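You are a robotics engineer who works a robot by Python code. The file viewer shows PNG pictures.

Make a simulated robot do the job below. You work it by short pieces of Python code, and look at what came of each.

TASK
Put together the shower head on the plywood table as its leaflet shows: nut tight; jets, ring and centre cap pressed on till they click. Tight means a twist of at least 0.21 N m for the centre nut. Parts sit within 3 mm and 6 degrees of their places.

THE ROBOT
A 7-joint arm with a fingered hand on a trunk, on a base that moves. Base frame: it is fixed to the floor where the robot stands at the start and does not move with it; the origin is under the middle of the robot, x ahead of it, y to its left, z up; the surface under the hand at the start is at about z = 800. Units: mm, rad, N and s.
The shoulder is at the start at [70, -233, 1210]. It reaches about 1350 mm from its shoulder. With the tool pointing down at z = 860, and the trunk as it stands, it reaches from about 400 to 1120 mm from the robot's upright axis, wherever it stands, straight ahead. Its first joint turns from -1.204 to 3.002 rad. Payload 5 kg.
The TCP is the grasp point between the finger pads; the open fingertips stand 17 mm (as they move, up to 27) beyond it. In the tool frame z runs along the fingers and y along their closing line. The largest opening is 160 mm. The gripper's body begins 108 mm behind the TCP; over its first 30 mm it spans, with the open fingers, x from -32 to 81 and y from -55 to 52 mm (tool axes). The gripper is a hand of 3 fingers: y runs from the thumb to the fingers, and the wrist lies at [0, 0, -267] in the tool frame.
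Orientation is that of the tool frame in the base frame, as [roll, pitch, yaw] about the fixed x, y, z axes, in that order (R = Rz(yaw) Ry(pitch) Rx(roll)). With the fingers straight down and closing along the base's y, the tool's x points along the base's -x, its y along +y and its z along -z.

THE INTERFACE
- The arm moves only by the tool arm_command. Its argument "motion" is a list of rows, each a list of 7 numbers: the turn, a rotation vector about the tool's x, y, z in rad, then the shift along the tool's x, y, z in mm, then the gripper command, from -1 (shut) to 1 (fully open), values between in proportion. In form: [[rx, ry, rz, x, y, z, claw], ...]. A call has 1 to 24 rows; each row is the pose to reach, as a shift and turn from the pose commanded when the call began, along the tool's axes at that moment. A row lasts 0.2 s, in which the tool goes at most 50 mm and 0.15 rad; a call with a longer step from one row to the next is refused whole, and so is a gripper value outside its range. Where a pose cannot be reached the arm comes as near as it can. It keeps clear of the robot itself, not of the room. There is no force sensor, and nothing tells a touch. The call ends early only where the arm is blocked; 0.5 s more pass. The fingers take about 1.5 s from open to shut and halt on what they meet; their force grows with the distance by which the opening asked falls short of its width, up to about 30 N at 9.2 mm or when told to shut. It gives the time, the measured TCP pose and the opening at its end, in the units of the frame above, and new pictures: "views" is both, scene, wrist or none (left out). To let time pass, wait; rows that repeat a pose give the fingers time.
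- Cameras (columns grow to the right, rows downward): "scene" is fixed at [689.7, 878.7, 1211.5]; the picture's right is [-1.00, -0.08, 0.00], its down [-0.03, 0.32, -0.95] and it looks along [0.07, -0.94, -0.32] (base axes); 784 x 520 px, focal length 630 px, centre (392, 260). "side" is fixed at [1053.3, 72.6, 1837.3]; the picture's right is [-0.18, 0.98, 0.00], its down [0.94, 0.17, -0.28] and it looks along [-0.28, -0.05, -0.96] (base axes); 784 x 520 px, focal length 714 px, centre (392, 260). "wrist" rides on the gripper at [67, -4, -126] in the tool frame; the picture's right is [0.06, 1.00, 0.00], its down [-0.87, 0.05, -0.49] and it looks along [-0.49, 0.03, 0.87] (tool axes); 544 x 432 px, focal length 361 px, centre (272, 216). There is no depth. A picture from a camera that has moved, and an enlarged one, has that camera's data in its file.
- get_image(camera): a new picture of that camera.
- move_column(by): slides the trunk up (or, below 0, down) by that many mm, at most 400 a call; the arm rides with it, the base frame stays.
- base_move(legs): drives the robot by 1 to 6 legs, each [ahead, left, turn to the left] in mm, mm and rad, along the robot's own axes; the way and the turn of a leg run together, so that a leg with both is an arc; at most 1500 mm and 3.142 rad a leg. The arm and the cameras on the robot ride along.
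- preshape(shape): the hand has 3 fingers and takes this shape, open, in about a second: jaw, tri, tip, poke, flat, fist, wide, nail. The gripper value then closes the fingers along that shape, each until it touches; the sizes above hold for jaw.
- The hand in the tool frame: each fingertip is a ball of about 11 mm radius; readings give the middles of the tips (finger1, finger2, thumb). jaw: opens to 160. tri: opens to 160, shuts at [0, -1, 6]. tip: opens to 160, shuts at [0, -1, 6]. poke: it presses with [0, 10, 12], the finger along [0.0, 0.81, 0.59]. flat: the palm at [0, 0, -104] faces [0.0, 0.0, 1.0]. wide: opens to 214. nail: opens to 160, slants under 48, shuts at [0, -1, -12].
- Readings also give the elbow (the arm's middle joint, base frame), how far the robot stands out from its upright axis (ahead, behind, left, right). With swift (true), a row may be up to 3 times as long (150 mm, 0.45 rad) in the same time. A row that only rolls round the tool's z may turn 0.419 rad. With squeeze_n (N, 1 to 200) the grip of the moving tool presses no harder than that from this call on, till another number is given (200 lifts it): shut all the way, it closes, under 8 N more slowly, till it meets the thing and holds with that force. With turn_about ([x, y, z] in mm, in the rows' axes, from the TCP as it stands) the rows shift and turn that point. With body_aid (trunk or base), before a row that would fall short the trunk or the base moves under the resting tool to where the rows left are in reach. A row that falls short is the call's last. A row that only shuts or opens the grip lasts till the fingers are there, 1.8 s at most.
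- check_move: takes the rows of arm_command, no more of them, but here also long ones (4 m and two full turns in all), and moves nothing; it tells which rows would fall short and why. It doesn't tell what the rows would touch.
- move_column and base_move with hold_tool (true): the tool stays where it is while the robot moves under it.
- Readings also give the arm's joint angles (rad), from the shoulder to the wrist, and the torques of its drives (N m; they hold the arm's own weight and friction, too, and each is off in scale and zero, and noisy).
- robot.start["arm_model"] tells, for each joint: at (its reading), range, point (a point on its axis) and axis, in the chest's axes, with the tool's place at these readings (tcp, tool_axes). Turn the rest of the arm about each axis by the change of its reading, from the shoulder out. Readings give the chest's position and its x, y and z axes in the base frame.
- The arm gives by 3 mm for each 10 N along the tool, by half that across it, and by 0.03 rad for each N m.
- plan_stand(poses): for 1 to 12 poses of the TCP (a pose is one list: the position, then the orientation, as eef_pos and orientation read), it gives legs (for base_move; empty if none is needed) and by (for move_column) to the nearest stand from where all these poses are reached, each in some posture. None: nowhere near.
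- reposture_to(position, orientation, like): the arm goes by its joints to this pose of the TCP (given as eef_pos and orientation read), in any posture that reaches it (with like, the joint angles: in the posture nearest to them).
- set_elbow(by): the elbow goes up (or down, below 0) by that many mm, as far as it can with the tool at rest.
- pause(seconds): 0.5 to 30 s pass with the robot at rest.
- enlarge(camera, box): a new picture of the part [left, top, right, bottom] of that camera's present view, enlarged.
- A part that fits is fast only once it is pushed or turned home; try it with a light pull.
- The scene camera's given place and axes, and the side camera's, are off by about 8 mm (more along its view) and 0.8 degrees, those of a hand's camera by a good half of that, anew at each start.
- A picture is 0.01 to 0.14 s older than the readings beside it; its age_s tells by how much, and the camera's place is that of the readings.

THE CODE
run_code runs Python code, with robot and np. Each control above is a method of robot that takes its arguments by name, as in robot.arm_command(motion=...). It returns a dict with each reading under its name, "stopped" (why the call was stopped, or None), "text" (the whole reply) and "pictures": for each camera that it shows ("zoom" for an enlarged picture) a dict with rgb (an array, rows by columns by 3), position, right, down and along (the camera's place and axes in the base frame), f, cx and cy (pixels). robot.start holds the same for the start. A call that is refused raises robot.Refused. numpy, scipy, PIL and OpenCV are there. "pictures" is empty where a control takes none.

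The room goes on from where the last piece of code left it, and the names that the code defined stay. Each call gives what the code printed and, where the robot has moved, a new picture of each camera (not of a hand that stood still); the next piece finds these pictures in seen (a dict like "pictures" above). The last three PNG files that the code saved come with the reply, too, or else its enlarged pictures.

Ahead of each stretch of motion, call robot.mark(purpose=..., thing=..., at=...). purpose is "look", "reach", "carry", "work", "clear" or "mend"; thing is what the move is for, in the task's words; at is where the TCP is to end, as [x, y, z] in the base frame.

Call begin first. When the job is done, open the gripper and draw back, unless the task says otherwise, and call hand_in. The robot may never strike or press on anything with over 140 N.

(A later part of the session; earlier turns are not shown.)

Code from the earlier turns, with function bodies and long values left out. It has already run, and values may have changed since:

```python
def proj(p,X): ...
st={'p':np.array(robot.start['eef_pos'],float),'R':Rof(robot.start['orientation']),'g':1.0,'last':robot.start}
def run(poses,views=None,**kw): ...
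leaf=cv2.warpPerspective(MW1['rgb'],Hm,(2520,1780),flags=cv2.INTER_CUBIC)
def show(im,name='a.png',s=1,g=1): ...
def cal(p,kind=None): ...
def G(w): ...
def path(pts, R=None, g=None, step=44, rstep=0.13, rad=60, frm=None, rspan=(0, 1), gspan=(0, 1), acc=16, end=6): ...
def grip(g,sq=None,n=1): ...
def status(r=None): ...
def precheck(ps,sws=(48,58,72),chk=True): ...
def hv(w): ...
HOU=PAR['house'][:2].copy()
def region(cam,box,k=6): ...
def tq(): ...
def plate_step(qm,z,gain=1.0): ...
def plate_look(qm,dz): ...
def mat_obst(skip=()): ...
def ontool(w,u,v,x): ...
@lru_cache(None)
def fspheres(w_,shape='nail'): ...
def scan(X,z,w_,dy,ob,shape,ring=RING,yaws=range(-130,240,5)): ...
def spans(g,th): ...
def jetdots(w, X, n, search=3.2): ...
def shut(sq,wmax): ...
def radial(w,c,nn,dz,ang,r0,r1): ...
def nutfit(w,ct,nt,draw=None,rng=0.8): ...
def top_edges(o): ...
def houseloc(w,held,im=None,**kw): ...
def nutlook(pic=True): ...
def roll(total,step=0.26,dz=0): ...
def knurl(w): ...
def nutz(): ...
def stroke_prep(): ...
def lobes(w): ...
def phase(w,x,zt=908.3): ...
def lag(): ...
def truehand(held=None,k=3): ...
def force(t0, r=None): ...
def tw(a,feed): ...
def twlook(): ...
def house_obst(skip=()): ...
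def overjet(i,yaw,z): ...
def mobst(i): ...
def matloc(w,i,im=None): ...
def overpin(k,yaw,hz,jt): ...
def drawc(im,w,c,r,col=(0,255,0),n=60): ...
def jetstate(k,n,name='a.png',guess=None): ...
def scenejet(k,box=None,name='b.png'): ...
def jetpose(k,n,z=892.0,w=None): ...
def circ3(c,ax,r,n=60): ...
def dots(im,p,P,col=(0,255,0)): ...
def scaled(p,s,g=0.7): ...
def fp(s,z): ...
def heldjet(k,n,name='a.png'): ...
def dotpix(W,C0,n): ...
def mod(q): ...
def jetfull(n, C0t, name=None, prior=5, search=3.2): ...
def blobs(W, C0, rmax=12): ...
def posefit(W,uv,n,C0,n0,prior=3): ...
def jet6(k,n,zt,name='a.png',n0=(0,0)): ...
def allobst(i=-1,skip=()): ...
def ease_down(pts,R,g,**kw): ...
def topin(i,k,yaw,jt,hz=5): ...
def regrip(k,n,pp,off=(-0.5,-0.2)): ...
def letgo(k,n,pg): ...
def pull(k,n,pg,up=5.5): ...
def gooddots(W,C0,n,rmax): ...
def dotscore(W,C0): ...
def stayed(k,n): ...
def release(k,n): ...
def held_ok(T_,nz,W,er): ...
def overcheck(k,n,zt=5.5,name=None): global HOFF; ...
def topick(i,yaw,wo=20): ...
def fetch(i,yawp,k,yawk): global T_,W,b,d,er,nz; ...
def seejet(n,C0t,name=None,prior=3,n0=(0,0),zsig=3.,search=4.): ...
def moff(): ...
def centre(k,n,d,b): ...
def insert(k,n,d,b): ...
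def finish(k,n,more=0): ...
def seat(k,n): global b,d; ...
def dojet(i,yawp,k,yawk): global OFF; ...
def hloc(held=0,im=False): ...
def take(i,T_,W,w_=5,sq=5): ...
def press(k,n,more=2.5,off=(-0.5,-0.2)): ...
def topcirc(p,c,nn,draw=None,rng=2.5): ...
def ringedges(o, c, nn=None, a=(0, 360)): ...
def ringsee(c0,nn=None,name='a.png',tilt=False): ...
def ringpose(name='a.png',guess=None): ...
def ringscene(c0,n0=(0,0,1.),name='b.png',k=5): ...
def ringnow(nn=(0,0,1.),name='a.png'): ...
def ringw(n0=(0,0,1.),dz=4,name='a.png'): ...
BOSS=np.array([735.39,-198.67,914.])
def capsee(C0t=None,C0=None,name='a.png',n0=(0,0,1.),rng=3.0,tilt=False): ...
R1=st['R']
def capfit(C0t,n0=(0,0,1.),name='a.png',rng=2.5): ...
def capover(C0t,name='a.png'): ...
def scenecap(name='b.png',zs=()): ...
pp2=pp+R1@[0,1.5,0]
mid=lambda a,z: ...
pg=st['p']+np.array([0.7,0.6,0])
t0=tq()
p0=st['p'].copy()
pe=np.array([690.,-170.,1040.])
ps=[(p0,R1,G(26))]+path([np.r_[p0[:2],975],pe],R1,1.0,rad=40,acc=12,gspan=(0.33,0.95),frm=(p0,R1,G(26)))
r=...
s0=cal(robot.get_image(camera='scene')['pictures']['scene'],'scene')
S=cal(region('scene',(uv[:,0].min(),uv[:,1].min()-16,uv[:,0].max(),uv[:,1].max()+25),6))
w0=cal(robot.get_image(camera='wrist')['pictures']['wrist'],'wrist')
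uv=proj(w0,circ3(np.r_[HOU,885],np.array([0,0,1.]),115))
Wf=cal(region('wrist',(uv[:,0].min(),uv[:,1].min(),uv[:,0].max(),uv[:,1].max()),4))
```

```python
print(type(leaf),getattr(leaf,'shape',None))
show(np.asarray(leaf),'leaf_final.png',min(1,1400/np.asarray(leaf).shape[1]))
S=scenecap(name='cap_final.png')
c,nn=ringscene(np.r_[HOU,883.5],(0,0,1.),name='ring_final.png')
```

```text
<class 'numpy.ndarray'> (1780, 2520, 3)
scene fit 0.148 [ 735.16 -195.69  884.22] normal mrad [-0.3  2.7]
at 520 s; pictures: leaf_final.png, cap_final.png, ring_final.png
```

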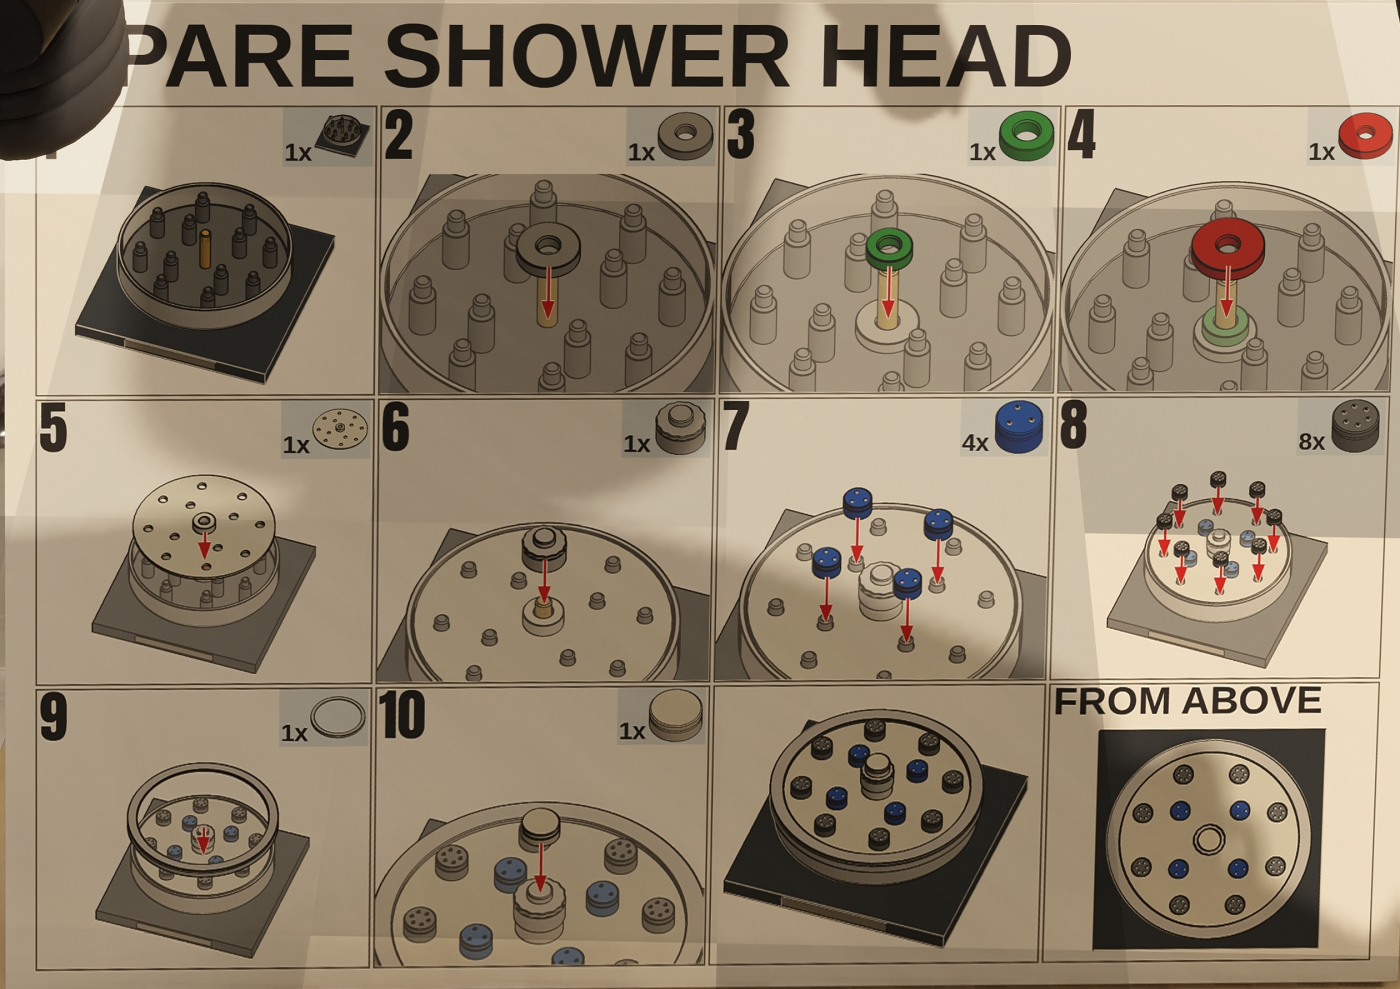

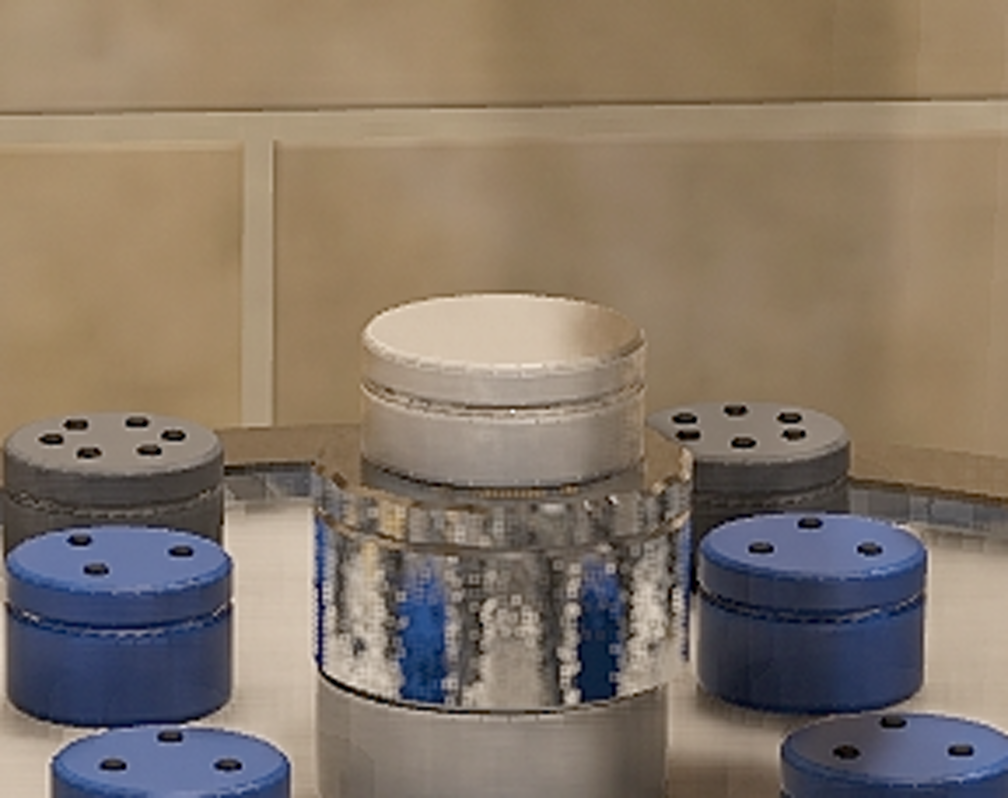

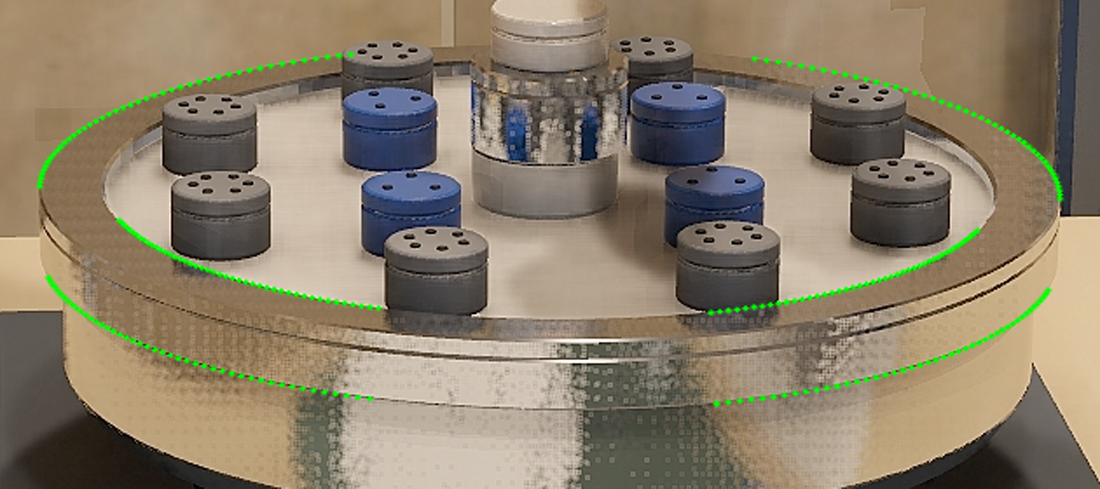

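Request:
hand_in()

```text
Handed in.
```

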